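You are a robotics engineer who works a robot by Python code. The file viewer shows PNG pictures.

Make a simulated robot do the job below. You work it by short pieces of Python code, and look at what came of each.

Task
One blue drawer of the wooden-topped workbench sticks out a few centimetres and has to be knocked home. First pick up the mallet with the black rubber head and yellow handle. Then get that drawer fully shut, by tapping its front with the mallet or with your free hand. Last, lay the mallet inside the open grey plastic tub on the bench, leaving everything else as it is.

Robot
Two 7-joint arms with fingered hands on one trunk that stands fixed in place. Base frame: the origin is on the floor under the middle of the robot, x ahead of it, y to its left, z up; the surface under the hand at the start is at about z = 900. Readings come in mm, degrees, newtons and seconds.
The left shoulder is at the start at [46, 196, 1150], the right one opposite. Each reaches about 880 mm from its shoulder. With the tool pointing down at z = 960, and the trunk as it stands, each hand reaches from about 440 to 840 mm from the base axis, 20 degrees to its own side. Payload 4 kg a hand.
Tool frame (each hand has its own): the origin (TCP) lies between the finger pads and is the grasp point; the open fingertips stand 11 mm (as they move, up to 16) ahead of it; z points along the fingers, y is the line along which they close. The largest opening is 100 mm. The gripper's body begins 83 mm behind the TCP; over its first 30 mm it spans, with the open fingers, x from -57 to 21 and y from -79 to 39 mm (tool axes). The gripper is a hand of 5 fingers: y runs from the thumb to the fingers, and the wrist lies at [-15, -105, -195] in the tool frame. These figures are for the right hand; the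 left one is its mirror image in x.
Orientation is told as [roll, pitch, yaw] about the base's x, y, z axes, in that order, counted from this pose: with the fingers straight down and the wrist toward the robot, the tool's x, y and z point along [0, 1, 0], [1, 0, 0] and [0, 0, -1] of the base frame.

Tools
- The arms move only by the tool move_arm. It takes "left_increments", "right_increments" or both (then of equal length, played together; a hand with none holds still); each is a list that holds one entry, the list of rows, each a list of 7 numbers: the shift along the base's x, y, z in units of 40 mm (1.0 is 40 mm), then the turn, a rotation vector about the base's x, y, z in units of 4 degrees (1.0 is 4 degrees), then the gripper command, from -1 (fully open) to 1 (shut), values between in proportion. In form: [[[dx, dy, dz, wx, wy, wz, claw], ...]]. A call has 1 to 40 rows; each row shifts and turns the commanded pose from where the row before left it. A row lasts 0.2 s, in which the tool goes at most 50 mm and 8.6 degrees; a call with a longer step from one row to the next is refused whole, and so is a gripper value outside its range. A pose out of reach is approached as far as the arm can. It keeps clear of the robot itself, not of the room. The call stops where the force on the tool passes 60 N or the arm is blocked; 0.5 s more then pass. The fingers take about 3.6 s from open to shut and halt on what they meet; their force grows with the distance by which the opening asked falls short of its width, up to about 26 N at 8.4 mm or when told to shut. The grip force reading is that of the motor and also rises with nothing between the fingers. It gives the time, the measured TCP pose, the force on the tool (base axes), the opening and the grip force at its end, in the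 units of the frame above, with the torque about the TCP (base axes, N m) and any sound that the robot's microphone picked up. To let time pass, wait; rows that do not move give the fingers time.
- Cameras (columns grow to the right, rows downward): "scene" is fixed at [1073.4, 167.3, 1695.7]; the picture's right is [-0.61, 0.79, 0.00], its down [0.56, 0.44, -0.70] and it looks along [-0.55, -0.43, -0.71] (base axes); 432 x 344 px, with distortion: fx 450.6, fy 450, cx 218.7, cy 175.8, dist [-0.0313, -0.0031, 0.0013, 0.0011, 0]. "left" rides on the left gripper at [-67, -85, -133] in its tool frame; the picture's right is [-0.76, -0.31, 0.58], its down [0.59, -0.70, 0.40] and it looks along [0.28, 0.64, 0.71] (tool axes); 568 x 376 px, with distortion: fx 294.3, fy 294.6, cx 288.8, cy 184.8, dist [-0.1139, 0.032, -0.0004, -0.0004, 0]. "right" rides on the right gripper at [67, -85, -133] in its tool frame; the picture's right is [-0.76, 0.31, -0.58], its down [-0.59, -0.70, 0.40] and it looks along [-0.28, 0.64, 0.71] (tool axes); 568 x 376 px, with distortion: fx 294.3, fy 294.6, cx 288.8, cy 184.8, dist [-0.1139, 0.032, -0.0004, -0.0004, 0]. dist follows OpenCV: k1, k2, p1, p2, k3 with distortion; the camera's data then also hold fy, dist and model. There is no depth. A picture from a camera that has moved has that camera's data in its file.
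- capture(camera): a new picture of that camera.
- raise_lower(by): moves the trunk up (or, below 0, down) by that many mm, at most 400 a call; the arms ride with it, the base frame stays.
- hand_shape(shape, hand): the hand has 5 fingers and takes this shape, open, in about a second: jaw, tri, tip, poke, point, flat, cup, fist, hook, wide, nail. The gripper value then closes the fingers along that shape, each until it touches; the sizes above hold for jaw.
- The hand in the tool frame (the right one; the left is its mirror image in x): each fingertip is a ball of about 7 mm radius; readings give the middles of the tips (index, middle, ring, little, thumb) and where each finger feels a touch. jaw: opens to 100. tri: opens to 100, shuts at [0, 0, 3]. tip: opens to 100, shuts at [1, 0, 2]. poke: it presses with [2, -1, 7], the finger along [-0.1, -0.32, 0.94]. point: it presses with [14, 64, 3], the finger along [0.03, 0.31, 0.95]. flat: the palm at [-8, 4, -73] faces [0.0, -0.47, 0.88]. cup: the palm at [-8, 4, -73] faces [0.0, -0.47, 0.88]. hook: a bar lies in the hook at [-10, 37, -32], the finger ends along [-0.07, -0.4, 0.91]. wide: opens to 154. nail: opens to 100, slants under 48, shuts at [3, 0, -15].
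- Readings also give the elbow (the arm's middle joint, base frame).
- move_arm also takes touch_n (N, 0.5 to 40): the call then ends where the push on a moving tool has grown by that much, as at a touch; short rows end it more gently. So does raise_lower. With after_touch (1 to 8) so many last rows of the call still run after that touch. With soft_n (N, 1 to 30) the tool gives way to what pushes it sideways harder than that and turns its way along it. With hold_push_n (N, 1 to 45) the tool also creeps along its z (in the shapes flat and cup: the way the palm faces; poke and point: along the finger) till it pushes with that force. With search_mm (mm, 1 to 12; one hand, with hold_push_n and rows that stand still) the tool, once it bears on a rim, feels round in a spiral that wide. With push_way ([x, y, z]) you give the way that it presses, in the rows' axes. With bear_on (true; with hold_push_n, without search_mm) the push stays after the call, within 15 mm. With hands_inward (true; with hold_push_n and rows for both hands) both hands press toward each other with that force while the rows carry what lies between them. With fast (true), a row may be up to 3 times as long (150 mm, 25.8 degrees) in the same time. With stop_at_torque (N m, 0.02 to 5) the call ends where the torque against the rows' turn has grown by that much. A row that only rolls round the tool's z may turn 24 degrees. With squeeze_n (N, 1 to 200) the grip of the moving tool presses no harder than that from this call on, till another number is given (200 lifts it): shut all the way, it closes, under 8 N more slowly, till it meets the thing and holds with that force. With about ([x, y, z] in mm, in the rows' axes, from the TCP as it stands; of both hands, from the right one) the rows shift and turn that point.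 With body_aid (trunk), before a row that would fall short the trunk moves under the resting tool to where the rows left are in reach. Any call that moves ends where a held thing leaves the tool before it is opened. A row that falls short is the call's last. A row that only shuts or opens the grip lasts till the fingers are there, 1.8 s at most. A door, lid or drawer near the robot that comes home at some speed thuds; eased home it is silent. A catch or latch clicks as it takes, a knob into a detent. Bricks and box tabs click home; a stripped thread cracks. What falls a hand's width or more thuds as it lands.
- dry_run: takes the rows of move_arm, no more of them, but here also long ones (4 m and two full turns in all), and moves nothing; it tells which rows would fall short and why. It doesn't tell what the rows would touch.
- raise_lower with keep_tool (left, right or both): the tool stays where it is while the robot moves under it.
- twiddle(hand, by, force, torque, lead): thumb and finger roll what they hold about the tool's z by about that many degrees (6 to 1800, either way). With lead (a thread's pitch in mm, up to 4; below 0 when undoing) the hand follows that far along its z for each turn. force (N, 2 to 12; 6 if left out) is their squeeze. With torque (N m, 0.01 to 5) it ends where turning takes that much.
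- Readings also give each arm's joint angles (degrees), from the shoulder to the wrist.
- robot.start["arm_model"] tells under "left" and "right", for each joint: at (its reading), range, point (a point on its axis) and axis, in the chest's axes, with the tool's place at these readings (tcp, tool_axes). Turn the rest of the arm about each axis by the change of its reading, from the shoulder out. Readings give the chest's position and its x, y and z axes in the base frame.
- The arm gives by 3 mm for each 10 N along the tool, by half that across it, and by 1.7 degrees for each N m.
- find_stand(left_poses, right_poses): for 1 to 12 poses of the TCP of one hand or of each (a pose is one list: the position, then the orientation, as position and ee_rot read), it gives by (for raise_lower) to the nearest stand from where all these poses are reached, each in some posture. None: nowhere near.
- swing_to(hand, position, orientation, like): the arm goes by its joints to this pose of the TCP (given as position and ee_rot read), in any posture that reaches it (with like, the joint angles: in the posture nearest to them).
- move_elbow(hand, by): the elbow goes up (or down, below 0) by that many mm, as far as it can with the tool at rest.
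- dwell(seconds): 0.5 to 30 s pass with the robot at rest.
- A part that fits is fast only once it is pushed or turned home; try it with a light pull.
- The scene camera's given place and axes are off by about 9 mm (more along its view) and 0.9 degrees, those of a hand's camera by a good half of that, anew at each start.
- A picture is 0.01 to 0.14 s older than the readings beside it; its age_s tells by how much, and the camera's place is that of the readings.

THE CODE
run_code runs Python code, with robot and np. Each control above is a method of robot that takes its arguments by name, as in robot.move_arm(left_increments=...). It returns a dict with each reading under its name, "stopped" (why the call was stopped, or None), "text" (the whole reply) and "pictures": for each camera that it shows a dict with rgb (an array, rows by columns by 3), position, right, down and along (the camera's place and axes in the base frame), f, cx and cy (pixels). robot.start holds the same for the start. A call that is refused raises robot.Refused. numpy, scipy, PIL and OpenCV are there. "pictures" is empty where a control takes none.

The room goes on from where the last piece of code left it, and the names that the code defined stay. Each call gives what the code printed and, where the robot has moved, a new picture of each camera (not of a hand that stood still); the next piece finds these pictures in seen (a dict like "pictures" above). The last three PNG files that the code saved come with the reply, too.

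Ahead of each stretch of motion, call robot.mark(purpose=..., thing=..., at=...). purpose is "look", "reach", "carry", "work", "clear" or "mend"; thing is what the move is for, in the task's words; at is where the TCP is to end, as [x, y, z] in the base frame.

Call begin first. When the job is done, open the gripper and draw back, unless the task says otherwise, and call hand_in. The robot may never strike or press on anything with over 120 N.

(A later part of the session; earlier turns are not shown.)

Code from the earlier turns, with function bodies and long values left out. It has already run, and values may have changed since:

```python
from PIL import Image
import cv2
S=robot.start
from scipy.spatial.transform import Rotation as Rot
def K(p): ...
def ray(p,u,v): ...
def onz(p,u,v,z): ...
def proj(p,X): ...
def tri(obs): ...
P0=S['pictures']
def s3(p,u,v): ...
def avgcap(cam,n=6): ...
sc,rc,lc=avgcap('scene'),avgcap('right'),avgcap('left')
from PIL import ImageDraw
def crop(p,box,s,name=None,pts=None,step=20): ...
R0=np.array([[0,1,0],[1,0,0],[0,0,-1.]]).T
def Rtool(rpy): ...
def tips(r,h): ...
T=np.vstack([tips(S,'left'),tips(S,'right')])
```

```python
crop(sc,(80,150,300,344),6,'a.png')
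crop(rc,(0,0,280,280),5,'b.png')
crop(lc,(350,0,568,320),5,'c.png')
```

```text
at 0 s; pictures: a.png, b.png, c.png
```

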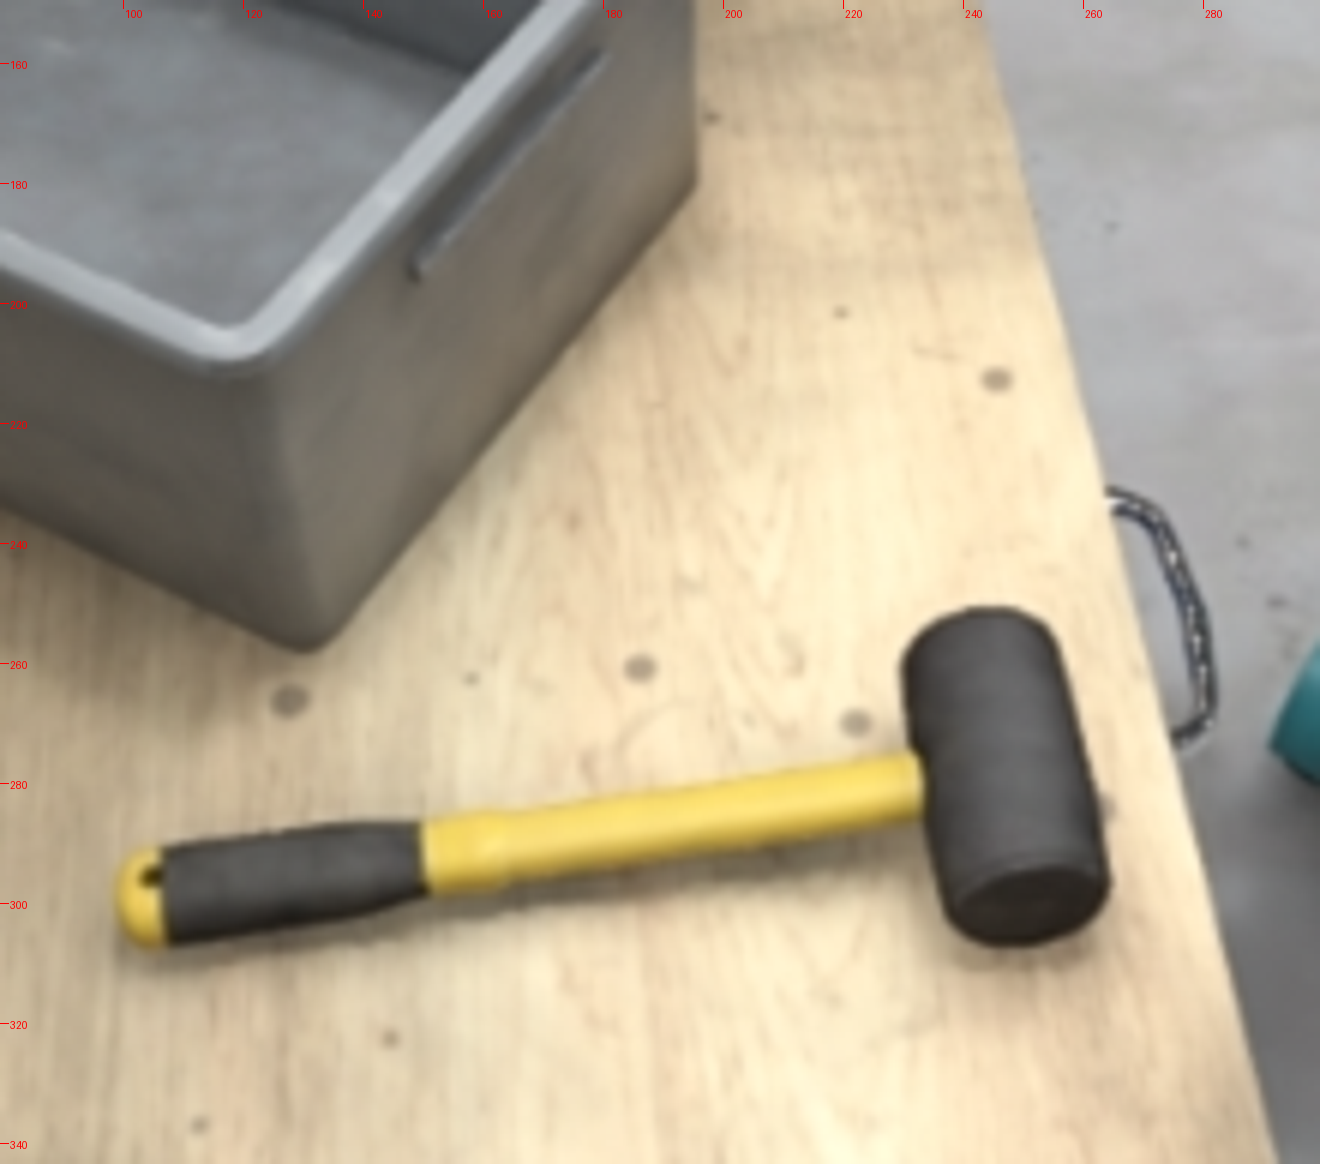

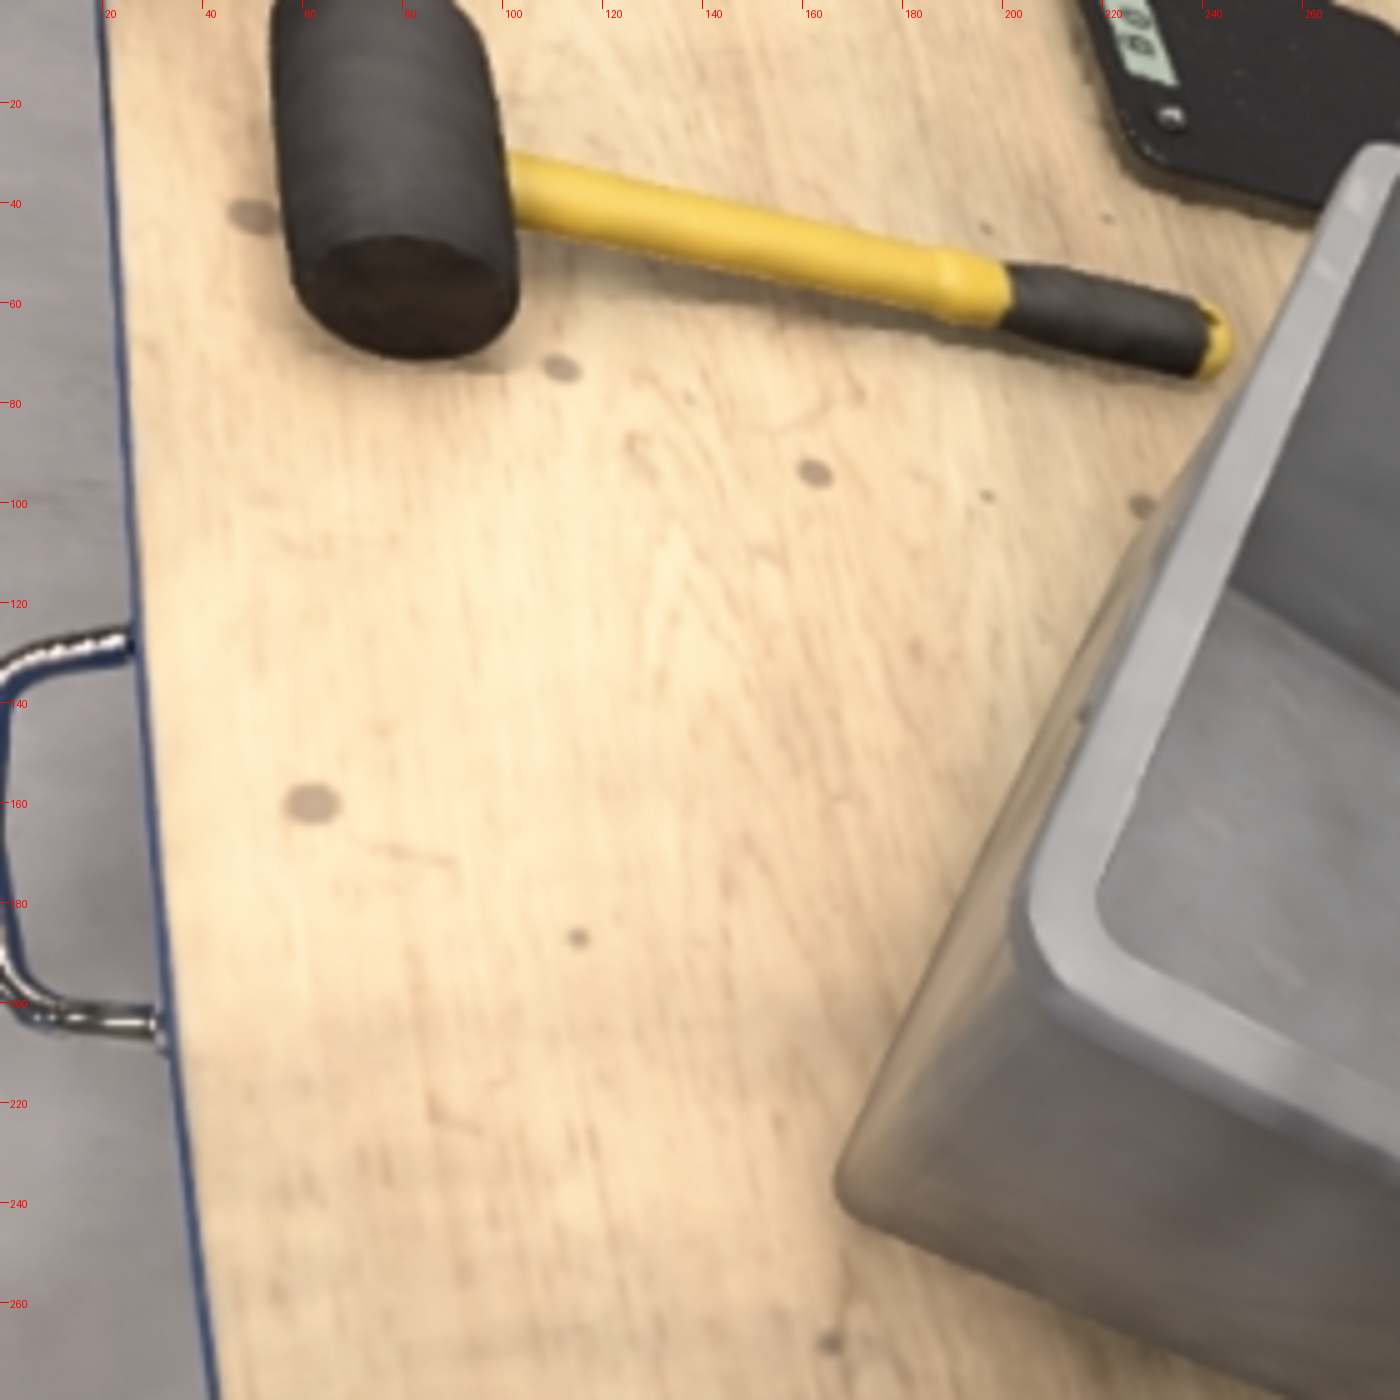

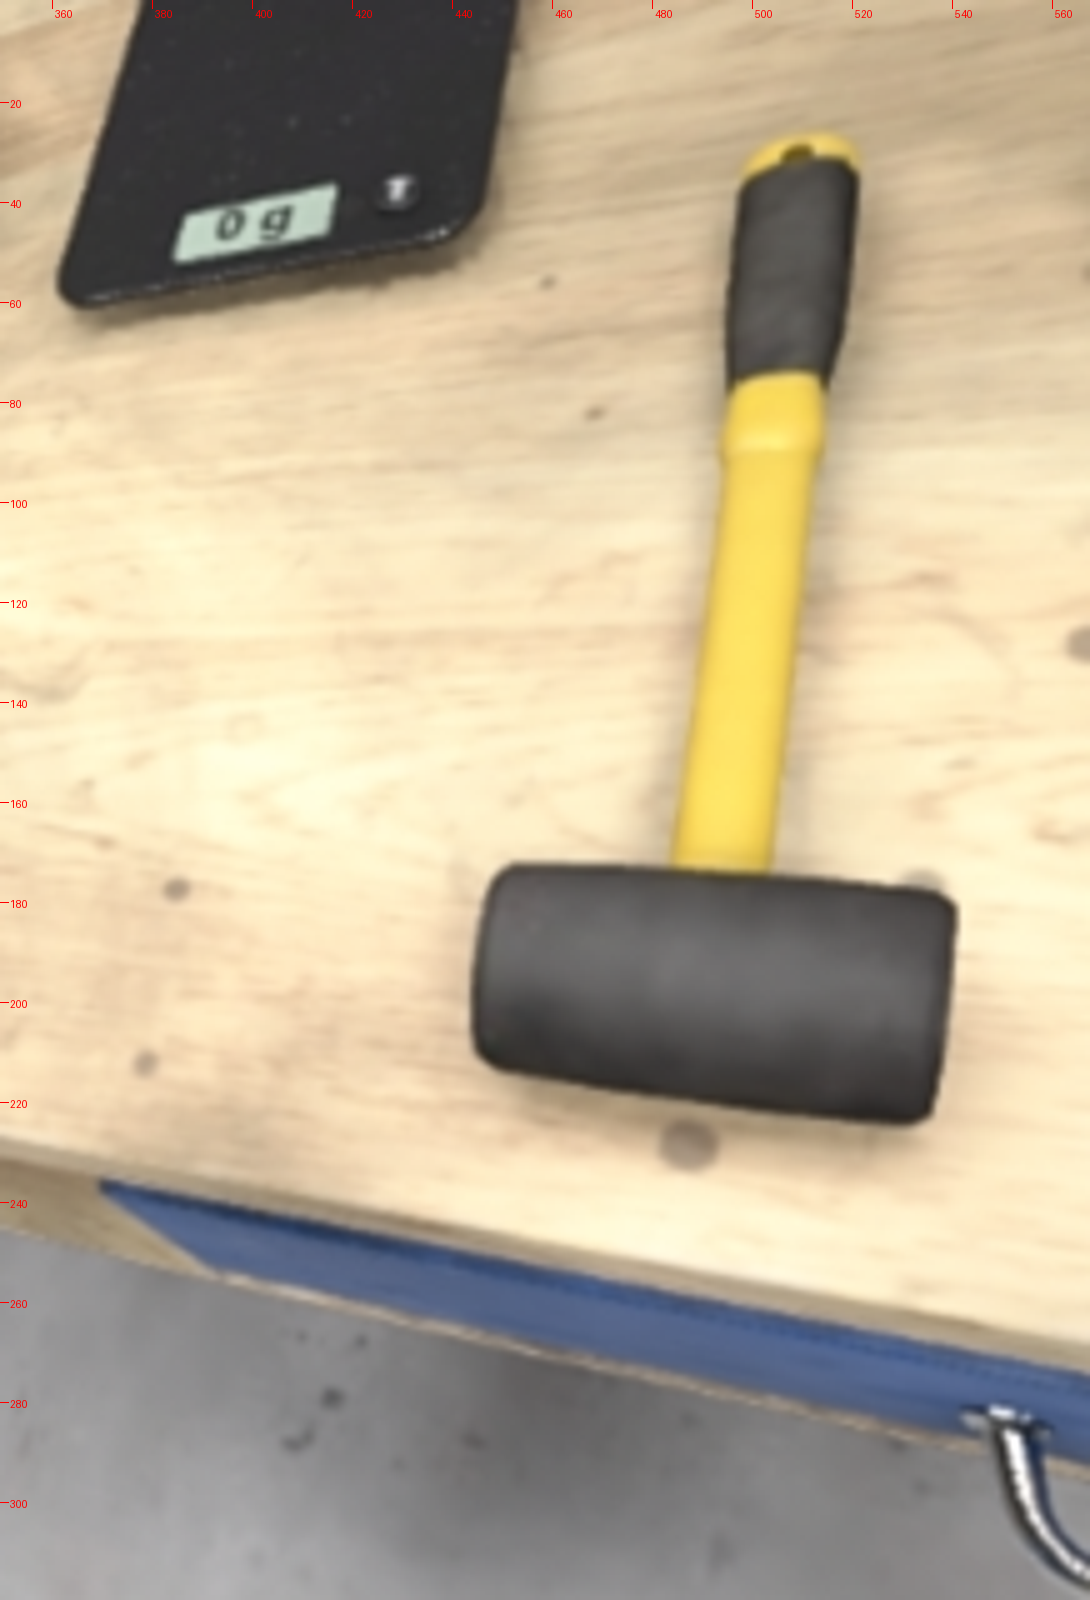

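```python
from scipy.optimize import least_squares
A=lambda x,y:('scene',80+x/6-.5,150+y/6-.5)
B=lambda x,y:('right',x/5-.5,y/5-.5)
C=lambda x,y:('left',350+x/5-.5,y/5-.5)
flat=[[A(996,379),B(312,804)],[A(840,313),B(578,938)],[A(711,118),B(831,1343)],[A(640,668),B(815,473),C(1088,645)],
[A(856,723),B(561,369),C(922,888)],[A(471,679),B(988,496)],[A(289,701),B(1144,506)],[B(254,216),C(689,1146)],
[A(390,1039),B(987,229),C(595,413)],[A(199,1125),B(1107,218),C(547,282)]]
free=[[A(152,877),B(1209,318),C(797,153)],[B(1170,116),C(398,189)],[B(135,643),C(1005,1421)]]
known=[('scene',T[5],182.5,85,1),('scene',T[6],175.7,85,1),('scene',T[7],169.7,80.5,1),('scene',T[8],165,68.5,1),('scene',T[9],213,63,1),
('scene',T[0],331.5,230.5,1),('scene',T[1],341.5,239,1),('scene',T[2],353.5,242.5,1),('scene',T[3],370,236,1.5),
('right',T[5],304.3,167.5,1.5),('right',T[6],320,183.3,1.5),('right',T[7],341.5,194,1.5),('right',T[9],243,350,5),
('left',T[0],272.5,162,1.5),('left',T[1],257,178,1.5),('left',T[2],236,188.5,1.5),('left',T[4],334,338,5)]
raw=dict(scene=sc,right=rc,left=lc)
def corr(p,c):
    M=np.stack([p['right'],p['down'],p['along']],1); q=dict(p)
    M2=M@Rot.from_rotvec(c[3:],degrees=True).as_matrix()
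    q['position']=np.array(p['position'])+M@c[:3]; q['right'],q['down'],q['along']=M2.T; return q
names=['scene','right','left']
def res(x):
    cs={n:corr(raw[n],x[6*i:6*i+6]) for i,n in enumerate(names)}; z=x[18]; r=[]
    r+=list(x[:6]/[6,6,9,.6,.6,.6])+list(x[6:12]/[3.5,3.5,4,.35,.35,.35])+list(x[12:18]/[3.5,3.5,4,.35,.35,.35])+[(z-900)/8]
    k=19
    for o in flat:
        X=[x[k],x[k+1],z];k+=2
        for n,u,v in o: r+=list((proj(cs[n],X)[0]-[u,v])/.5)
    for o in free:
        X=x[k:k+3];k+=3
        for n,u,v in o: r+=list((proj(cs[n],X)[0]-[u,v])/.8)
    for n,X,u,v,s in known: r+=list((proj(cs[n],X)[0]-[u,v])/s)
    return np.array(r)
x0=[0]*18+[900]
for o in flat: x0+=list(onz(raw[o[0][0]],*o[0][1:],900)[:2])
for o in free: x0+=list(tri([(raw[n],u,v) for n,u,v in o])[0])
sol=least_squares(res,np.array(x0,float)); x=sol.x
np.set_printoptions(precision=2)
print(x[:19],sol.cost); print(np.sqrt(np.diag(np.linalg.inv(sol.jac.T@sol.jac)))[18:25])
CC={n:x[6*i:6*i+6] for i,n in enumerate(names)}; ZT=x[18]
cs={n:corr(raw[n],CC[n]) for n in names}
def t(*o): return tri([(cs[n],u,v) for n,u,v in o])
np.set_printoptions(precision=1)
print('free',x[-9:].reshape(3,3))
print('grip end',t(A(163,897),B(1200,338),C(798,175)))
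print('grip start',t(A(425,859),B(1006,296),C(777,388)))
print('neck',t(A(922,784),B(510,191),C(720,880)))
print('head',t(A(1004,776),C(714,992)))
E=[]
for n,pts in dict(scene=[(704,347),(790,680),(876,1030)],right=[(65,0),(87,380),(107,630),(174,1120)]).items():
    for u,v in pts: E.append(onz(cs[n],(u-1)/3,(v-1)/3,ZT)); print(n,E[-1])
for o in [C(0,1136),C(500,1228),C(1085,1345)]: E.append(onz(cs['left'],*o[1:],ZT)); print('left',E[-1])
E=np.array(E)[:,:2]; m=E.mean(0); e=np.linalg.svd(E-m)[2][0]; e*=np.sign(e[0]); nn=np.array([e[1],-e[0]]); print(np.degrees(np.arctan2(e[1],e[0])),m@nn,(E-m)@nn)
```

```text
[  3.26   0.85  -4.16   0.4    0.39   0.23  -1.07  -1.56   7.5   -0.2
   0.18   0.39  -1.37   3.43   2.4   -0.46  -0.18   0.09 899.7 ] 8.869169547709086
[1.7  1.2  1.02 1.16 1.   1.19 1.18]
free [[ 853.5 -270.1  925. ]
 [ 957.9 -198.   919.8]
 [ 552.5  -81.1  797. ]]
grip end (array([ 853.7, -270.2,  914.3]), [2.5, 1.3, 1.3])
grip start (array([ 793.3, -210.3,  917.5]), [1.8, 1.4, 0.5])
neck (array([677.5, -95.7, 926.4]), [1.9, 1.1, 0.9])
head (array([656.2, -76.3, 923.3]), [0.7, 0.7])
scene [ 219.8 -422.1  899.7]
scene [ 509.7 -132.   899.7]
scene [704.8  59.7 899.7]
right [665.3  21.6 899.7]
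right [ 512.8 -130.2  899.7]
right [ 435.9 -206.6  899.7]
right [ 315.4 -328.3  899.7]
left [749.2 108.2 899.7]
left [641.9  -0.9 899.7]
left [552.8 -87.8 899.7]
44.980535510739124 454.2929982561292 [-0.3 -0.6  1.7  0.7  0.3 -0.   0.9 -1.3  0.1 -1.4]
at 0 s; pictures: none, as the robot has not moved
```

```python
e=np.array([1,1,0])/2**.5; n=np.array([1,-1,0])/2**.5; Z=np.array([0,0,1.])
def ben(X): X=np.array(X,float); return np.array([X@e,X@n,X@Z]).T
def W(a,b,c): return a*e+b*n+c*Z
def onn(p,u,v,nv):
    o,d=ray(p,u,v); return o+d*(nv-o@n)/(d@n)
for o in [C(100,1185),C(215,1272),C(1085,1385),C(1085,1465),C(1005,1421)]: print('drawer',ben(onn(cs['left'],*o[1:],448)))
print('handle other foot',ben(onz(cs['right'],*B(165,1028)[1:],797)),'bar',ben(onz(cs['scene'],*A(1190,610)[1:],797)))
q=lambda n_,u,v:(n_,(u-1)/3,(v-1)/3)
print('rim inner near',t(('scene',193.5,122.5),B(1105,935)))
print('rim inner left',t(A(232,325),q('right',840,103)))
for zr in (1070,1075):
  print(zr,[onz(cs['scene'],*q('scene',u,v)[1:],zr) for u,v in [(355,612),(581,369),(208,246),(0,395),(0,457)]])
  print([onz(cs['right'],*q('right',u,v)[1:],zr) for u,v in [(663,561),(840,103),(1125,330),(965,720),(1350,912)]])
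print('floor',[onz(cs['scene'],*q('scene',u,v)[1:],904) for u,v in [(246,400),(120,505),(472,487)]])
print('outer bottom',[onz(cs['scene'],*q('scene',u,v)[1:],900) for u,v in [(395,773),(588,545),(22,592)]],onz(cs['right'],*B(840,1200)[1:],900))
print('head ends',[ben(onz(cs['left'],*o[1:],927)) for o in [C(475,970),C(948,1015),C(720,871),C(705,1103)]])
print('handle w',[ben(onz(cs['left'],*o[1:],924)) for o in [C(674,850),C(772,855),C(720,480),C(812,485)]])
print('handle w sc',[ben(onz(cs['scene'],*o[1:],924)) for o in [A(890,755),A(897,818),A(540,810),A(547,875)]])
print('handle w rc',[ben(onz(cs['right'],*o[1:],924)) for o in [B(540,157),B(540,232),B(900,240),B(900,307)]])
crop(sc,(0,60,220,270),6,'a.png')
```

```text
drawer [577.8 448.  878.2]
drawer [584.3 448.  737.1]
drawer [325.9 448.  878.4]
drawer [310.2 448.  747.7]
drawer [333.4 448.  798. ]
handle other foot [206.8 447.7 797. ] bar [267.7 409.8 797. ]
rim inner near (array([ 486.5, -345.6, 1078.4]), [0.3, 0.3])
rim inner left (array([ 753.6, -301.1, 1079.1]), [1.2, 1.2])
1070 [array([ 749.2, -309.7, 1070. ]), array([ 479.3, -352.2, 1070. ]), array([ 541.5, -704.3, 1070. ]), array([ 761. , -672.2, 1070. ]), array([ 800.5, -612.3, 1070. ])]
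[array([ 492.3, -347.3, 1070. ]), array([ 769.6, -299.3, 1070. ]), array([ 803.8, -499.4, 1070. ]), array([ 510.2, -463.7, 1070. ]), array([ 550.1, -705.6, 1070. ])]
1075 [array([ 751.7, -305.9, 1075. ]), array([ 484., -348., 1075.]), array([ 545.7, -697.3, 1075. ]), array([ 763.5, -665.5, 1075. ]), array([ 802.7, -606.1, 1075. ])]
[array([ 489. , -346.6, 1075. ]), array([ 760. , -299.8, 1075. ]), array([ 793.3, -495.3, 1075. ]), array([ 506.5, -460.4, 1075. ]), array([ 545.4, -696.8, 1075. ])]
floor [array([ 543.9, -706.3,  904. ]), array([ 701. , -683.9,  904. ]), array([ 503. , -461.6,  904. ])]
outer bottom [array([ 749.6, -307. ,  900. ]), array([ 493.1, -341.5,  900. ]), array([ 809.7, -668.2,  900. ])] [ 489.2 -347.1  900. ]
head ends [array([466.3, 516.8, 927. ]), array([361. , 517.2, 927. ]), array([411.7, 550. , 927. ]), array([407.7, 488.5, 927. ])]
handle w [array([423.2, 556.6, 924. ]), array([400.7, 556.7, 924. ]), array([423.6, 673.8, 924. ]), array([400.7, 669.9, 924. ])]
handle w sc [array([398.1, 553.5, 924. ]), array([421.9, 554.7, 924. ]), array([403.9, 669.7, 924. ]), array([427.9, 668.8, 924. ])]
handle w rc [array([429.8, 558.1, 924. ]), array([398.4, 554.9, 924. ]), array([422.9, 671.3, 924. ]), array([391.1, 664.8, 924. ])]
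at 0 s; pictures: a.png
```

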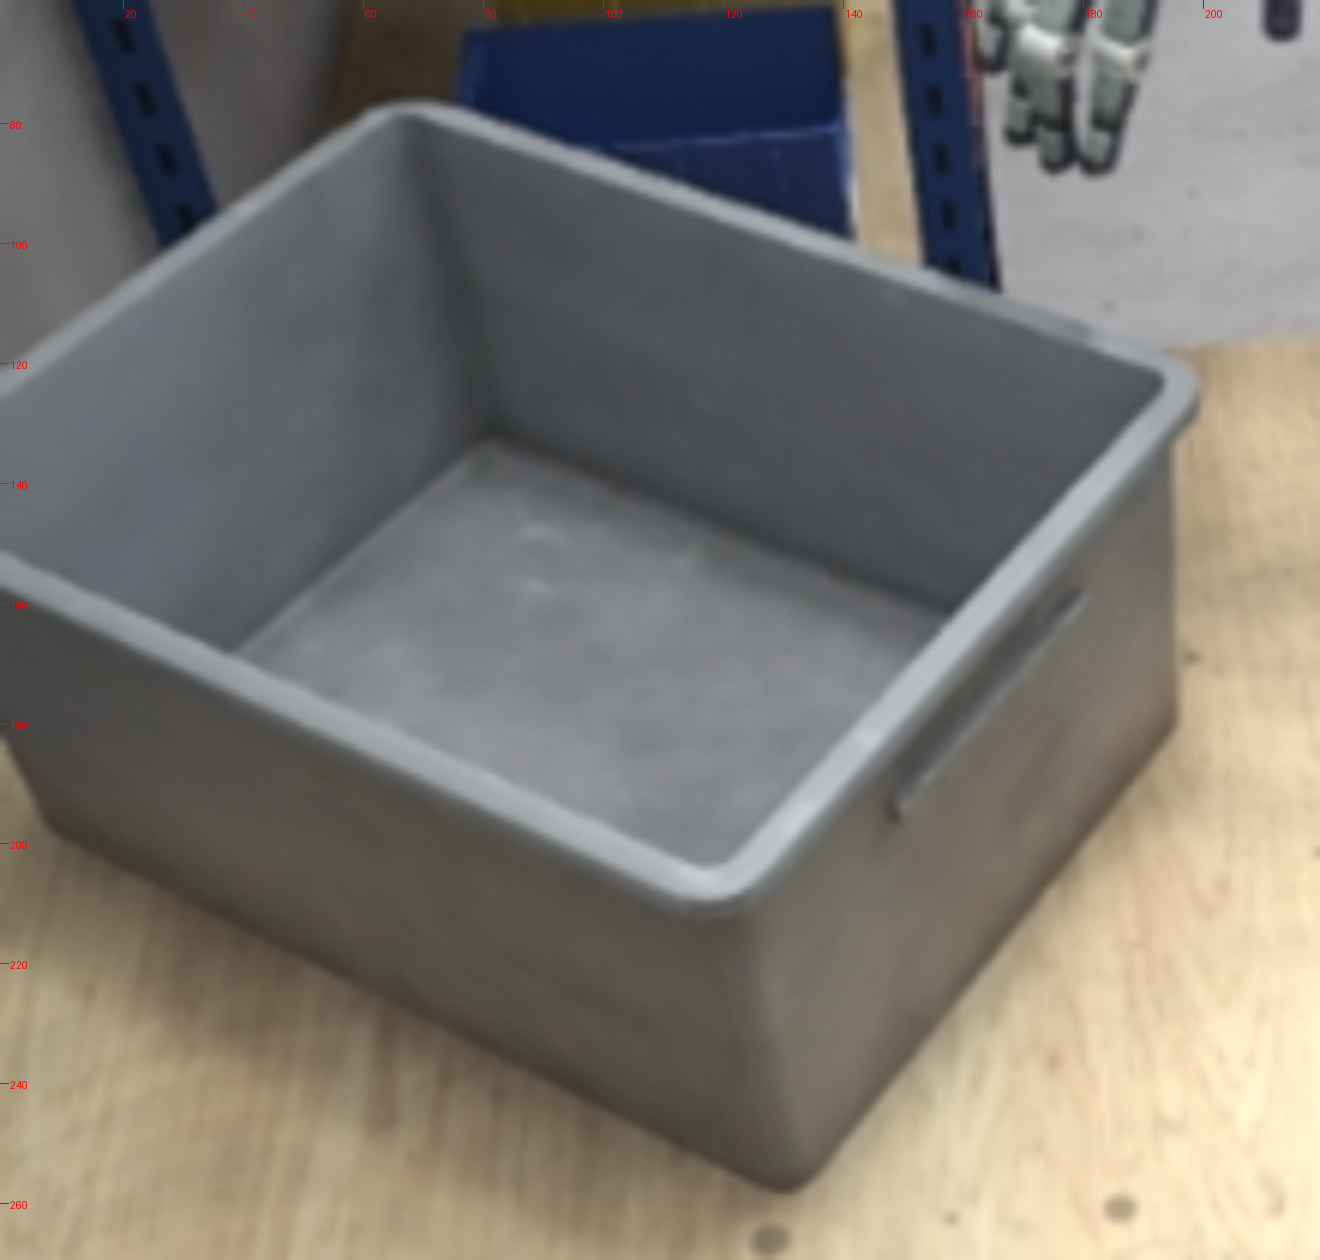

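```python
from scipy.interpolate import CubicSpline, PchipInterpolator
from scipy.spatial.transform import Slerp
def rpy_of(R): return Rot.from_matrix(R@R0.T).as_euler('xyz',degrees=True)
def bez(P,s):
    P=[np.array(p,float) for p in P]
    while len(P)>1: P=[(1-s)*a+s*b for a,b in zip(P[:-1],P[1:])]
    return P[0]
def path(P,r0,r1,g0,g1,N,rs=(0,1)):
    ss=np.linspace(0,1,400);Q=np.array([bez(P,s) for s in ss]);L=np.r_[0,np.cumsum(np.linalg.norm(np.diff(Q,axis=0),axis=1))]
    tt=np.linspace(0,1,N+1); f=0.3*tt+0.7*(0.5-0.5*np.cos(np.pi*tt))
    X=np.array([bez(P,np.interp(a*L[-1],L,ss)) for a in f])
    sl=Slerp([0,1],Rot.from_euler('xyz',[r0,r1],degrees=True)); Rs=sl(np.clip((f-rs[0])/(rs[1]-rs[0]),0,1))
    rows=[[*map(float,(X[i+1]-X[i])/40),*map(float,(Rs[i+1]*Rs[i].inv()).as_rotvec(degrees=True)/4),float(np.clip(g0+(g1-g0)*f[i+1],-1,1))] for i in range(N)]
    return rows,X,Rs
def fk(h,q,r):
    m=S['arm_model'][h]; pts=np.array(m['point']+[m['tcp']],float); ax=np.array(m['axis'],float); TA=np.array(m['tool_axes'],float)
    for i in range(7):
        R=Rot.from_rotvec(ax[i]*np.radians(q[i]-m['at'][i])).as_matrix()
        pts[i+1:]=(pts[i+1:]-pts[i])@R.T+pts[i]; ax[i+1:]=ax[i+1:]@R.T; TA=TA@R.T
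    CA=np.array(r['chest axes']); return pts@CA+np.array(r['chest position']),TA@CA
print(fk('right',S['right_joint angles'],S)[0])
G=W(412,576,923); print(G)
rows,X,Rs=path([S['right_position'],[560,-190,1165],G+[0,0,170],G],S['right_ee_rot'],[0,10,45],-1,-0.15,18)
d=robot.dry_run(right_increments=[rows]); print(d)
print(robot.find_stand(right_poses=[[*G,0,10,45],[637,-441,928,0,10,38],[637,-441,1130,0,10,38]],left_poses=[[*W(410,400,800),0,-50,-45],[*W(410,500,800),0,-50,-45]]))
print([ben(onn(cs['left'],*o[1:],454.3)) for o in [C(0,1160),C(90,1178)]])
crop(lc,(220,190,568,320),5,'a.png')
```

```text
[[  46.6 -124.8 1149.7]
 [  46.6 -195.8 1149.7]
 [  69.  -295.4 1136.5]
 [ 142.  -526.1 1127.6]
 [ 209.8 -502.  1205.2]
 [ 321.4 -396.7 1356.4]
 [ 354.5 -396.8 1312.6]
 [ 426.7 -381.9 1161.6]]
[ 698.6 -116.   923. ]
{'stopped': None, 'text': 'every row is in reach\nright fingertips at the last pose, as now bent (base frame): [[732.0, -74.0, 914.0], [745.0, -85.0, 910.0], [757.0, -97.0, 913.0], [768.0, -108.0, 935.0], [657.0, -157.0, 931.0]]', 'every row is in reach': '', 'right fingertips at the last pose, as now bent (base frame)': [[732.0, -74.0, 914.0], [745.0, -85.0, 910.0], [757.0, -97.0, 913.0], [768.0, -108.0, 935.0], [657.0, -157.0, 931.0]], 'pictures': {}}
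{'stopped': None, 'text': 'by: None', 'by': None, 'pictures': {}}
[array([630.2, 454.3, 850.8]), array([593.9, 454.3, 852.2])]
at 0 s; pictures: scene, a.png
```

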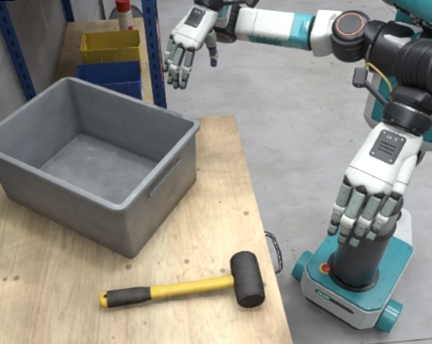

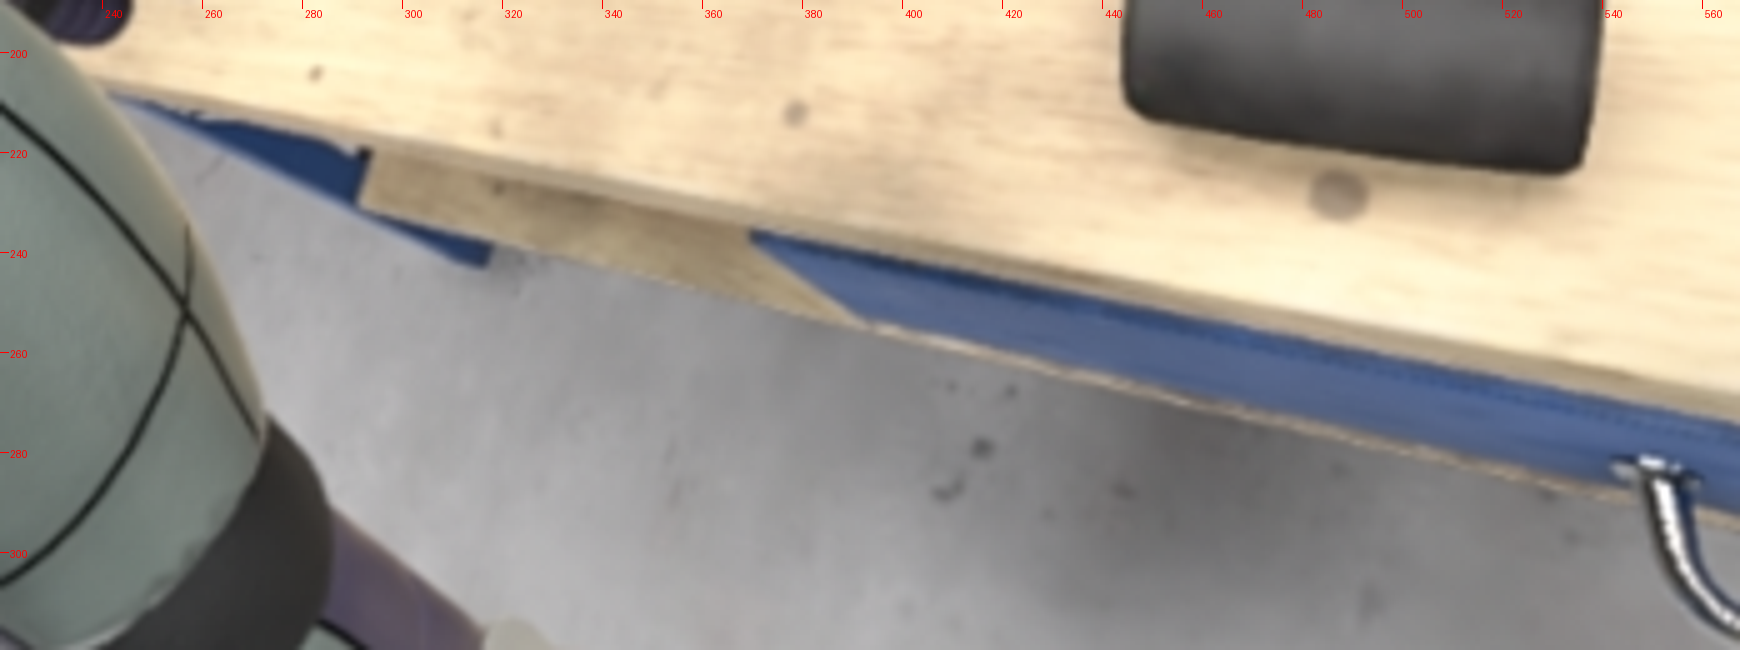

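```python
for p in [[*G,0,10,45],[637,-441,928,0,10,38],[637,-441,1130,0,10,38],[637,-441,1130,0,0,38],[690,-130,1130,0,10,45],[690,-130,1130,0,0,45]]:
    print('R',np.array(p),robot.find_stand(right_poses=[p])['by'])
for pit in (-35,-50,-62,-75):
  for nv in (380,500):
    p=[*W(410,nv,795),0,pit,-45]; print('L',np.array(p),robot.find_stand(left_poses=[p])['by'])
def ik(h,pos,rpy,q0,r,ez=None):
    m=S['arm_model'][h]; lo,hi=np.array(m['range']).T; Rt=Rtool(rpy); q0=np.clip(q0,lo+.01,hi-.01)
    def f(q):
        p,TA=fk(h,q,r); o=list(p[-1]-pos)+list(((TA.T-Rt)*200).ravel())+list((q-q0)*0.01)
        if ez is not None:o.append((p[3,2]-ez)*0.1)
        return o
    s=least_squares(f,q0,bounds=(lo,hi)); p,TA=fk(h,s.x,r); return s.x,p,np.linalg.norm(s.fun[:12])
for dz in (0,80,150):
    r=dict(S); r['chest position']=np.array(S['chest position'])+[0,0,dz]
    for pos,rpy in [(G,[0,10,45]),([637,-441,928],[0,10,38]),([637,-441,1130],[0,10,38])]:
        q_,p,er=ik('right',np.array(pos),rpy,np.array(S['right_joint angles']),r); print(dz,np.array(pos),q_,'elbow',p[3],'wrist',p[5],round(er,1))
```

```text
R [ 698.6 -116.   923.     0.    10.    45. ] -200.0
R [ 637 -441  928    0   10   38] -100.0
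R [ 637 -441 1130    0   10   38] None
R [ 637 -441 1130    0    0   38] 100.0
R [ 690 -130 1130    0   10   45] 100.0
R [ 690 -130 1130    0    0   45] 100.0
L [558.6  21.2 795.    0.  -35.  -45. ] 0.0
L [643.5 -63.6 795.    0.  -35.  -45. ] -100.0
L [558.6  21.2 795.    0.  -50.  -45. ] 0.0
L [643.5 -63.6 795.    0.  -50.  -45. ] -100.0
L [558.6  21.2 795.    0.  -62.  -45. ] 0.0
L [643.5 -63.6 795.    0.  -62.  -45. ] -100.0
L [558.6  21.2 795.    0.  -75.  -45. ] -100.0
L [643.5 -63.6 795.    0.  -75.  -45. ] -200.0
0 [ 698.6 -116.   923. ] [ 75.7  17.8 -46.5  54.8  61.5 -81.5 -20.3] elbow [ 368.3 -279.5 1059.3] wrist [ 660.  -175.8 1133.2] 0.0
0 [ 637 -441  928] [ 70.6  45.  -33.5  51.   70.3 -87.2 -44.2] elbow [ 288.9 -426.6 1067.6] wrist [ 591.4 -495.7 1138.3] 0.0
0 [ 637 -441 1130] [ 100.5   38.1  -38.5   32.7   64.1 -103.   -46.6] elbow [ 324.8 -392.6 1200.3] wrist [ 591.3 -495.7 1340.2] 0.0
80 [ 698.6 -116.   923. ] [ 69.7  16.7 -47.4  51.4  59.8 -73.8 -23.7] elbow [ 358.3 -273.1 1105. ] wrist [ 660.  -175.8 1133.2] 0.0
80 [ 637 -441  928] [ 63.8  43.2 -33.1  47.6  70.5 -79.3 -48.4] elbow [ 283.4 -418.8 1116.1] wrist [ 591.4 -495.7 1138.3] 0.0
80 [ 637 -441 1130] [ 86.2  43.1 -35.6  45.8  68.1 -98.1 -42.8] elbow [ 309.9 -417.5 1214.1] wrist [ 591.4 -495.7 1340.2] 0.0
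150 [ 698.6 -116.   923. ] [ 65.9  13.7 -47.4  43.3  59.  -66.2 -29.2] elbow [ 352.6 -255.6 1153.1] wrist [ 660.  -175.8 1133.3] 0.0
150 [ 637 -441  928] [ 60.8  39.4 -32.8  39.   70.3 -72.3 -55. ] elbow [ 288.8 -400.8 1165.7] wrist [ 591.4 -495.7 1138.3] 0.0
150 [ 637 -441 1130] [ 76.5  44.9 -34.1  50.4  69.7 -92.1 -42.9] elbow [ 296.6 -425.8 1242.7] wrist [ 591.4 -495.7 1340.2] 0.0
at 0 s; pictures: scene
```

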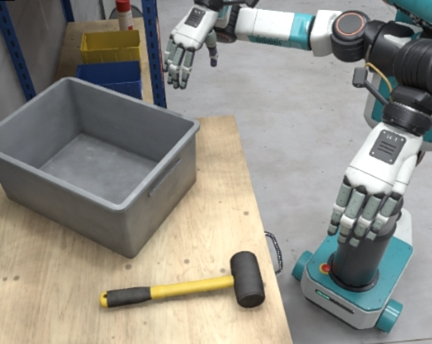

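```python
def lrows(poses,g=-1):
    o=[]
    for a,b in zip(poses[:-1],poses[1:]):
        a=np.array(a,float);b=np.array(b,float)
        o.append([*map(float,(b[:3]-a[:3])/40),*map(float,(Rot.from_euler('xyz',b[3:],degrees=True)*Rot.from_euler('xyz',a[3:],degrees=True).inv()).as_rotvec(degrees=True)/4),g])
    return o
r0=[*S['right_position'],*S['right_ee_rot']]; l0=[*S['left_position'],*S['left_ee_rot']]
for pit in (0,10):
    print(pit,robot.dry_run(right_increments=[lrows([r0,[620,-180,1130,0,pit,30],[*G,0,pit,45],[680,-130,1130,0,pit,45],[637,-441,1130,0,pit,38],[637,-441,928,0,pit,38]])])['text'])
for pit in (-35,-50,-62):
    print(pit,robot.dry_run(left_increments=[lrows([l0,[*W(430,370,950),0,pit*.7,-35],[*W(410,400,795),0,pit,-45],[*W(410,500,795),0,pit,-45]])])['text'])
for dz in (0,80,120):
    r=dict(S); r['chest position']=np.array(S['chest position'])+[0,0,dz]
    for pos,rpy in [(G,[0,10,45]),([637,-441,928],[0,10,38])]:
        q_,p,er=ik('right',np.array(pos),rpy,np.array(S['right_joint angles']),r,ez=1230); print(dz,np.array(pos),q_,'elbow',p[3],'wrist',p[5],round(er,1))
    for pit in (-35,-50):
        q_,p,er=ik('left',W(410,500,795),[0,pit,-45],np.array(S['left_joint angles']),r); print(dz,'L',pit,q_,'elbow',p[3],'wrist',p[5],round(er,1))
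```

```text
0 every row is in reach
right fingertips at the last pose, as now bent (base frame): [[676.0, -403.0, 928.0], [688.0, -415.0, 924.0], [698.0, -429.0, 928.0], [704.0, -443.0, 949.0], [590.0, -477.0, 925.0]]
10 every row is in reach
right fingertips at the last pose, as now bent (base frame): [[675.0, -404.0, 919.0], [687.0, -416.0, 914.0], [698.0, -429.0, 918.0], [707.0, -441.0, 940.0], [591.0, -477.0, 935.0]]
-35 every row is in reach
left fingertips at the last pose, as now bent (base frame): [[670.0, -101.0, 828.0], [685.0, -91.0, 826.0], [696.0, -78.0, 829.0], [695.0, -56.0, 844.0], [610.0, -32.0, 760.0]]
-50 every row is in reach
left fingertips at the last pose, as now bent (base frame): [[664.0, -94.0, 838.0], [679.0, -85.0, 837.0], [689.0, -71.0, 840.0], [686.0, -47.0, 850.0], [618.0, -40.0, 750.0]]
-62 every row is in reach
left fingertips at the last pose, as now bent (base frame): [[657.0, -87.0, 845.0], [672.0, -78.0, 845.0], [682.0, -64.0, 847.0], [678.0, -38.0, 853.0], [625.0, -47.0, 743.0]]
0 [ 698.6 -116.   923. ] [ 112.3   16.7 -136.8   54.8  143.8  -44.6  -29.4] elbow [ 372.7 -274.4 1228.2] wrist [ 660.  -175.8 1133.3] 0.0
0 [ 637 -441  928] [ 117.2   44.8 -147.    51.   153.8  -54.4  -58. ] elbow [ 292.3 -426.1 1222.2] wrist [ 591.3 -495.6 1138.3] 0.1
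0 L -35 [ 51.3  23.8 -65.8  80.4  35.1 -14.9  16.5] elbow [290.4 309.9 934.2] wrist [514.   87.  894.4] 0.0
0 L -50 [ 42.8  21.8 -59.3  75.9  21.9   4.2  21. ] elbow [260.2 300.  899.9] wrist [500.6 100.4 839.7] 0.0
80 [ 698.6 -116.   923. ] [  97.3   20.2 -117.8   51.3  120.6  -45.3  -23.8] elbow [ 378.3 -288.9 1228.8] wrist [ 660.  -175.8 1133.3] 0.0
80 [ 637 -441  928] [  98.3   49.1 -120.1   47.5  133.9  -53.5  -54.4] elbow [ 291.7 -437.9 1228.4] wrist [ 591.3 -495.7 1138.3] 0.0
80 L -35 [ 50.1  19.7 -72.5  66.4  27.5  -2.   23.8] elbow [ 288.8  284.9 1001.1] wrist [514.   87.  894.4] 0.0
80 L -50 [ 41.7  15.8 -62.6  58.3  19.6  17.9  21.2] elbow [259.6 264.4 967.5] wrist [500.6 100.4 839.7] 0.0
120 [ 698.6 -116.   923. ] [  89.7   19.8 -108.9   47.5  111.9  -46.2  -24.3] elbow [ 376.8 -285.1 1228.9] wrist [ 660.  -175.8 1133.3] 0.0
120 [ 637 -441  928] [  87.3   48.5 -104.5   43.5  124.4  -54.5  -54.6] elbow [ 292.6 -433.4 1228.6] wrist [ 591.3 -495.7 1138.3] 0.0
120 L -35 [ 49.1  16.  -74.5  56.9  24.    4.9  26.7] elbow [ 287.7  262.9 1032.6] wrist [514.   87.  894.4] 0.0
120 L -50 [ 42.3  10.9 -64.5  45.3  18.5  26.6  22.1] elbow [ 264.4  234.6 1005.5] wrist [500.6 100.4 839.7] 0.0
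at 0 s; pictures: scene
```

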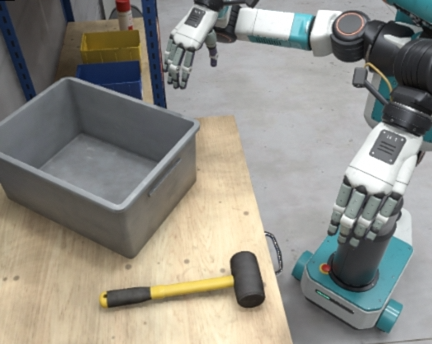

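```python
tu=np.array([np.cos(np.radians(9.7)),np.sin(np.radians(9.7)),0]); tv=np.array([tu[1],-tu[0],0]); TC=np.array([651,-497,1078.])
cn=[TC+a*152*tu+b*194*tv for a,b in [(-1,-1),(1,-1),(1,1),(-1,1),(-1,-1)]]
rim=np.vstack([np.linspace(a,b,60) for a,b in zip(cn[:-1],cn[1:])])
def armclear(p):
    seg=np.vstack([np.linspace(p[1],p[3],30),np.linspace(p[3],p[5],30)]); return np.linalg.norm(seg[:,None]-rim[None],axis=2).min()
pre=G+[0,0,65]
rows,X,Rs=path([S['right_position'],[560,-200,1175],pre+[-5,0,130],pre],S['right_ee_rot'],[0,10,45],-1,-0.15,15)
q_=np.array(S['right_joint angles']); mc=[]
for x_,R_ in zip(X,Rs):
    q_,p,er=ik('right',x_,R_.as_euler('xyz',degrees=True),q_,S); mc.append((armclear(p),np.linalg.norm(rim-x_,axis=1).min()))
mc=np.array(mc); print(mc.T)
if mc.min()>75:
    robot.mark(purpose='reach',thing='mallet',at=[float(a) for a in G])
    r=robot.move_arm(right_increments=[rows]); print(r['text']); print(armclear(fk('right',r['right_joint angles'],r)[0]))
```

```text
[[299.5 288.6 272.3 251.4 227.4 201.8 176.6 153.  131.9 114.8 104.2  98.9
   96.3  94.1  91.7  89.9]
 [ 96.5  92.8  88.3  85.4  86.8  92.8 102.7 114.9 127.9 140.3 151.7 162.2
  172.3 181.8 189.8 195.5]]
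clock: 4.0
left_position: [610.5, 68.5, 1195.8]
left_ee_rot: [0.1, 0.1, 0.0]
left_ft_force: [-0.7, -0.7, 0.4]
left_moment: [0.01, 0.02, -0.04]
left_grip_width: 100.0
left_finger_force: 0.0
left_shape: jaw
left_fingertips: [[-7.1, 55.3, -0.2], [10.8, 57.4, 4.0], [27.9, 58.1, -0.1], [42.5, 52.5, -20.9], [-0.1, -57.7, 2.7]]
left_joint angles: [92.4, 14.2, -40.0, 84.1, 42.9, -115.2, 41.1]
left_elbow: [383.2, 263.0, 1159.3]
right_position: [698.7, -116.2, 987.8]
right_ee_rot: [0.1, 10.2, 44.7]
right_ft_force: [0.2, -0.4, 0.2]
right_moment: [-0.01, 0.0, 0.01]
right_grip_width: 56.4
right_finger_force: 0.0
right_shape: jaw
right_fingertips: [[6.2, 36.2, 2.3], [-10.6, 36.2, 3.8], [-27.1, 37.7, 0.3], [-42.2, 37.8, -13.9], [0.1, -36.0, 2.7]]
right_joint angles: [84.8, 19.8, -54.6, 54.4, 70.3, -83.4, -17.0]
right_elbow: [376.3, -287.8, 1111.2]
right joints allow a turn about the tool's z of: [110.0, -20.0]
trunk travel left (down, up): [-348.0, 398.0]
chest position: [27.3, 0.4, 1151.3]
chest axes: [[0.9961, 0.0, -0.0877], [0.0, 1.0, 0.0], [0.0877, 0.0, 0.9961]]
88.982223140122
at 4 s; pictures: scene, right
```

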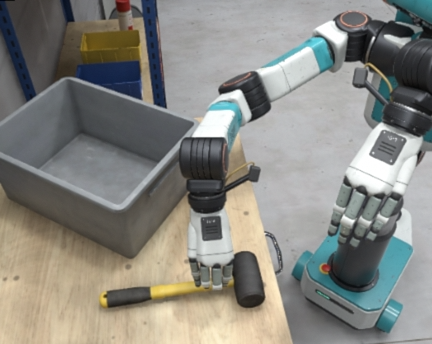

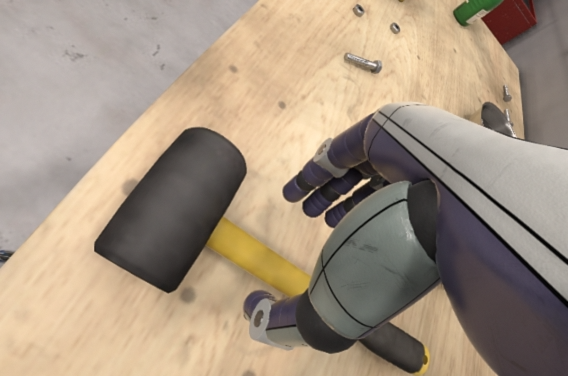

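```python
p=corr(seen['right'],CC['right'])
pts=[W(412,nv,926-(nv-550)*0.05) for nv in (549,576,600,640,795,812)]+[W(412+s*52,519+29*np.cos(a),929+29*np.sin(a)) for s in (-1,0,1) for a in np.linspace(0,6.28,24)]+[[x[19+2*i],x[20+2*i],900] for i in range(10)]
crop(p,(60,90,460,376),3,'a.png',proj(p,pts))
```

```text
at 4 s; pictures: a.png
```

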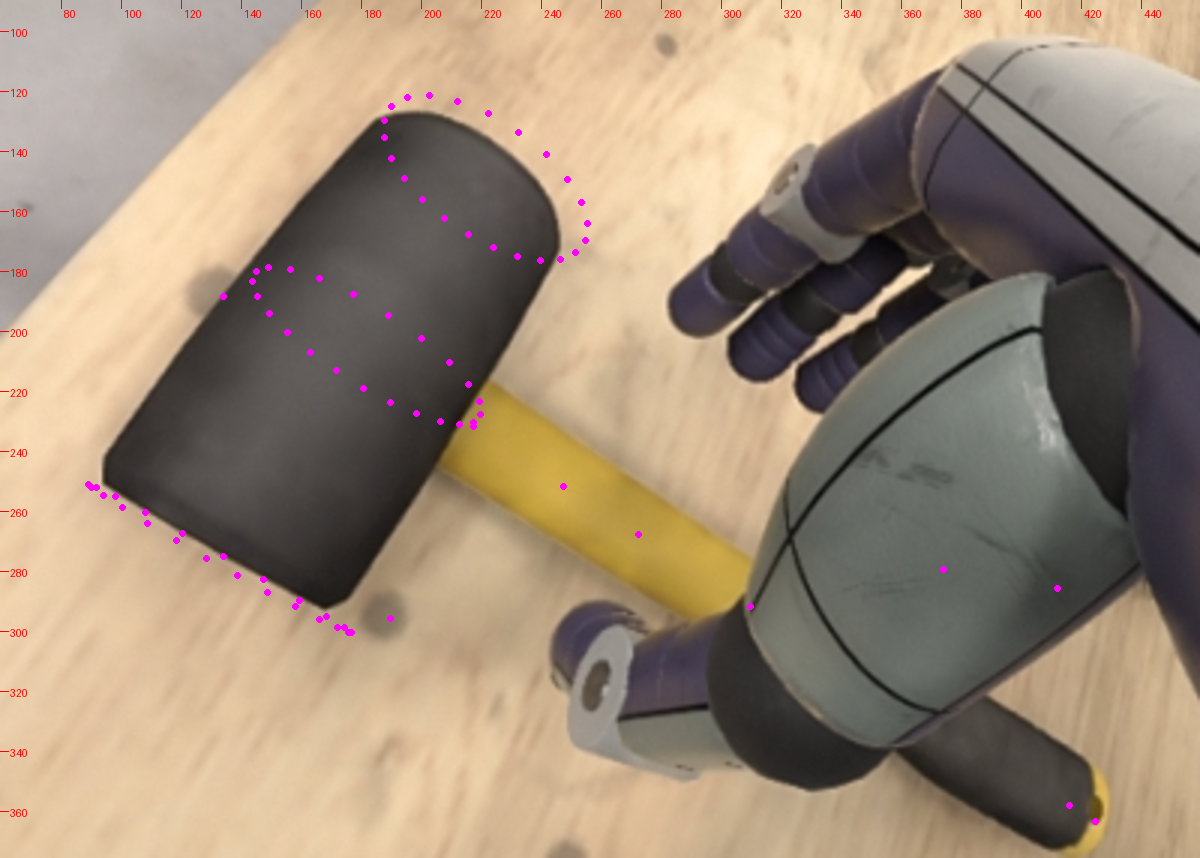

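```python
G=W(411.5,575,921.5)
rows,X,Rs=path([pre,G],[0,10,45],[0,10,45],-0.15,-0.05,7)
robot.mark(purpose='reach',thing='mallet',at=[float(a) for a in G])
r=robot.move_arm(right_increments=[rows]); 
def rep(r,h):
    print('stopped',r['stopped']); print('\n'.join(l for l in r['text'].split('\n') if not l.startswith('left' if h=='right' else 'right')))
print(r['right_position'],r['right_ft_force'],r['stopped'])
if r['stopped'] is None and np.linalg.norm(r['right_ft_force'])<6:
    r=robot.move_arm(right_increments=[[[0,0,0,0,0,0,1]]*3])
rep(r,'right')
```

```text
[696.3, -117.0, 920.9] [-0.3, 0.3, 0.5] None
stopped None
clock: 9.0
right_position: [696.4, -116.7, 920.4]
right_ee_rot: [0.0, 10.3, 44.8]
right_ft_force: [0.1, -0.8, 0.9]
right_mean force: [0.65, 0.29, -0.23]
right_moment: [-0.03, 0.04, 0.03]
right_grip_width: 10.7
right_finger_force: 25.9
right_shape: jaw
right_fingertips: [[4.9, 14.0, 4.9], [-11.1, 12.6, 3.9], [-28.3, 15.7, -0.3], [-43.1, 10.9, -11.1], [0.7, -15.9, 2.8]]
right_touch: [[6.1, 11.7, -5.1], [-12.1, 8.6, 1.5], [-26.5, 11.4, -1.7], [-43.0, 7.7, -6.8], [-0.2, -11.2, 0.8]]
right_joint angles: [78.4, 20.4, -55.0, 55.9, 68.1, -78.2, -17.7]
right_elbow: [367.5, -289.8, 1072.6]
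right joints allow a turn about the tool's z of: [110.0, -30.0]
trunk travel left (down, up): [-348.0, 398.0]
chest position: [27.6, 0.3, 1151.3]
chest axes: [[0.9961, 0.0, -0.0881], [0.0, 1.0, 0.0001], [0.0881, -0.0001, 0.9961]]
at 9 s; pictures: scene, right
```

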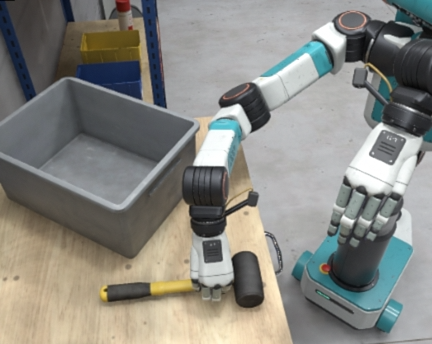

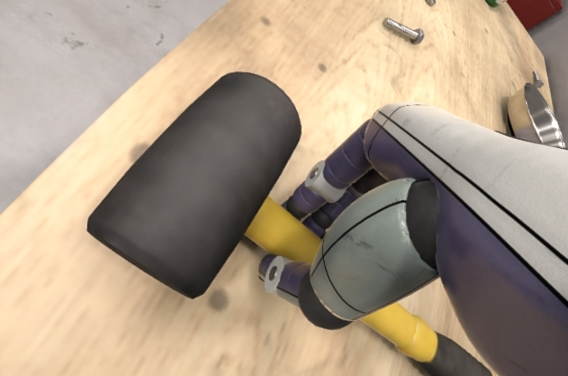

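```python
img_grasp=seen['right']
H=G+[0,0,90]
rows,X,Rs=path([G,H],[0,10,45],[0,10,45],1,1,8)
robot.mark(purpose='carry',thing='mallet',at=[float(a) for a in H])
r=robot.move_arm(right_increments=[rows]); rep(r,'right')
```

```text
stopped None
clock: 11.7
right_position: [696.4, -116.2, 1012.0]
right_ee_rot: [-0.1, 10.2, 44.8]
right_ft_force: [0.4, 0.4, -4.2]
right_moment: [-0.04, -0.05, -0.01]
right_grip_width: 10.2
right_finger_force: 26.2
right_shape: jaw
right_fingertips: [[4.9, 14.0, 4.9], [-11.1, 13.4, 4.0], [-27.2, 14.9, 0.1], [-42.2, 11.3, -12.2], [0.7, -15.9, 2.8]]
right_touch: [[6.0, 12.5, -3.8], [-11.0, 7.8, 1.5], [-27.0, 9.9, -1.7], [-41.4, 8.0, -7.8], [0.2, -10.9, 2.3]]
right_joint angles: [87.0, 19.5, -53.9, 54.3, 70.5, -85.7, -16.5]
right_elbow: [376.3, -284.9, 1122.8]
right joints allow a turn about the tool's z of: [110.0, -20.0]
trunk travel left (down, up): [-348.0, 398.0]
chest position: [27.7, 0.4, 1150.8]
chest axes: [[0.9961, 0.0, -0.0884], [0.0, 1.0, 0.0001], [0.0884, -0.0001, 0.9961]]
at 12 s; pictures: scene, right
```

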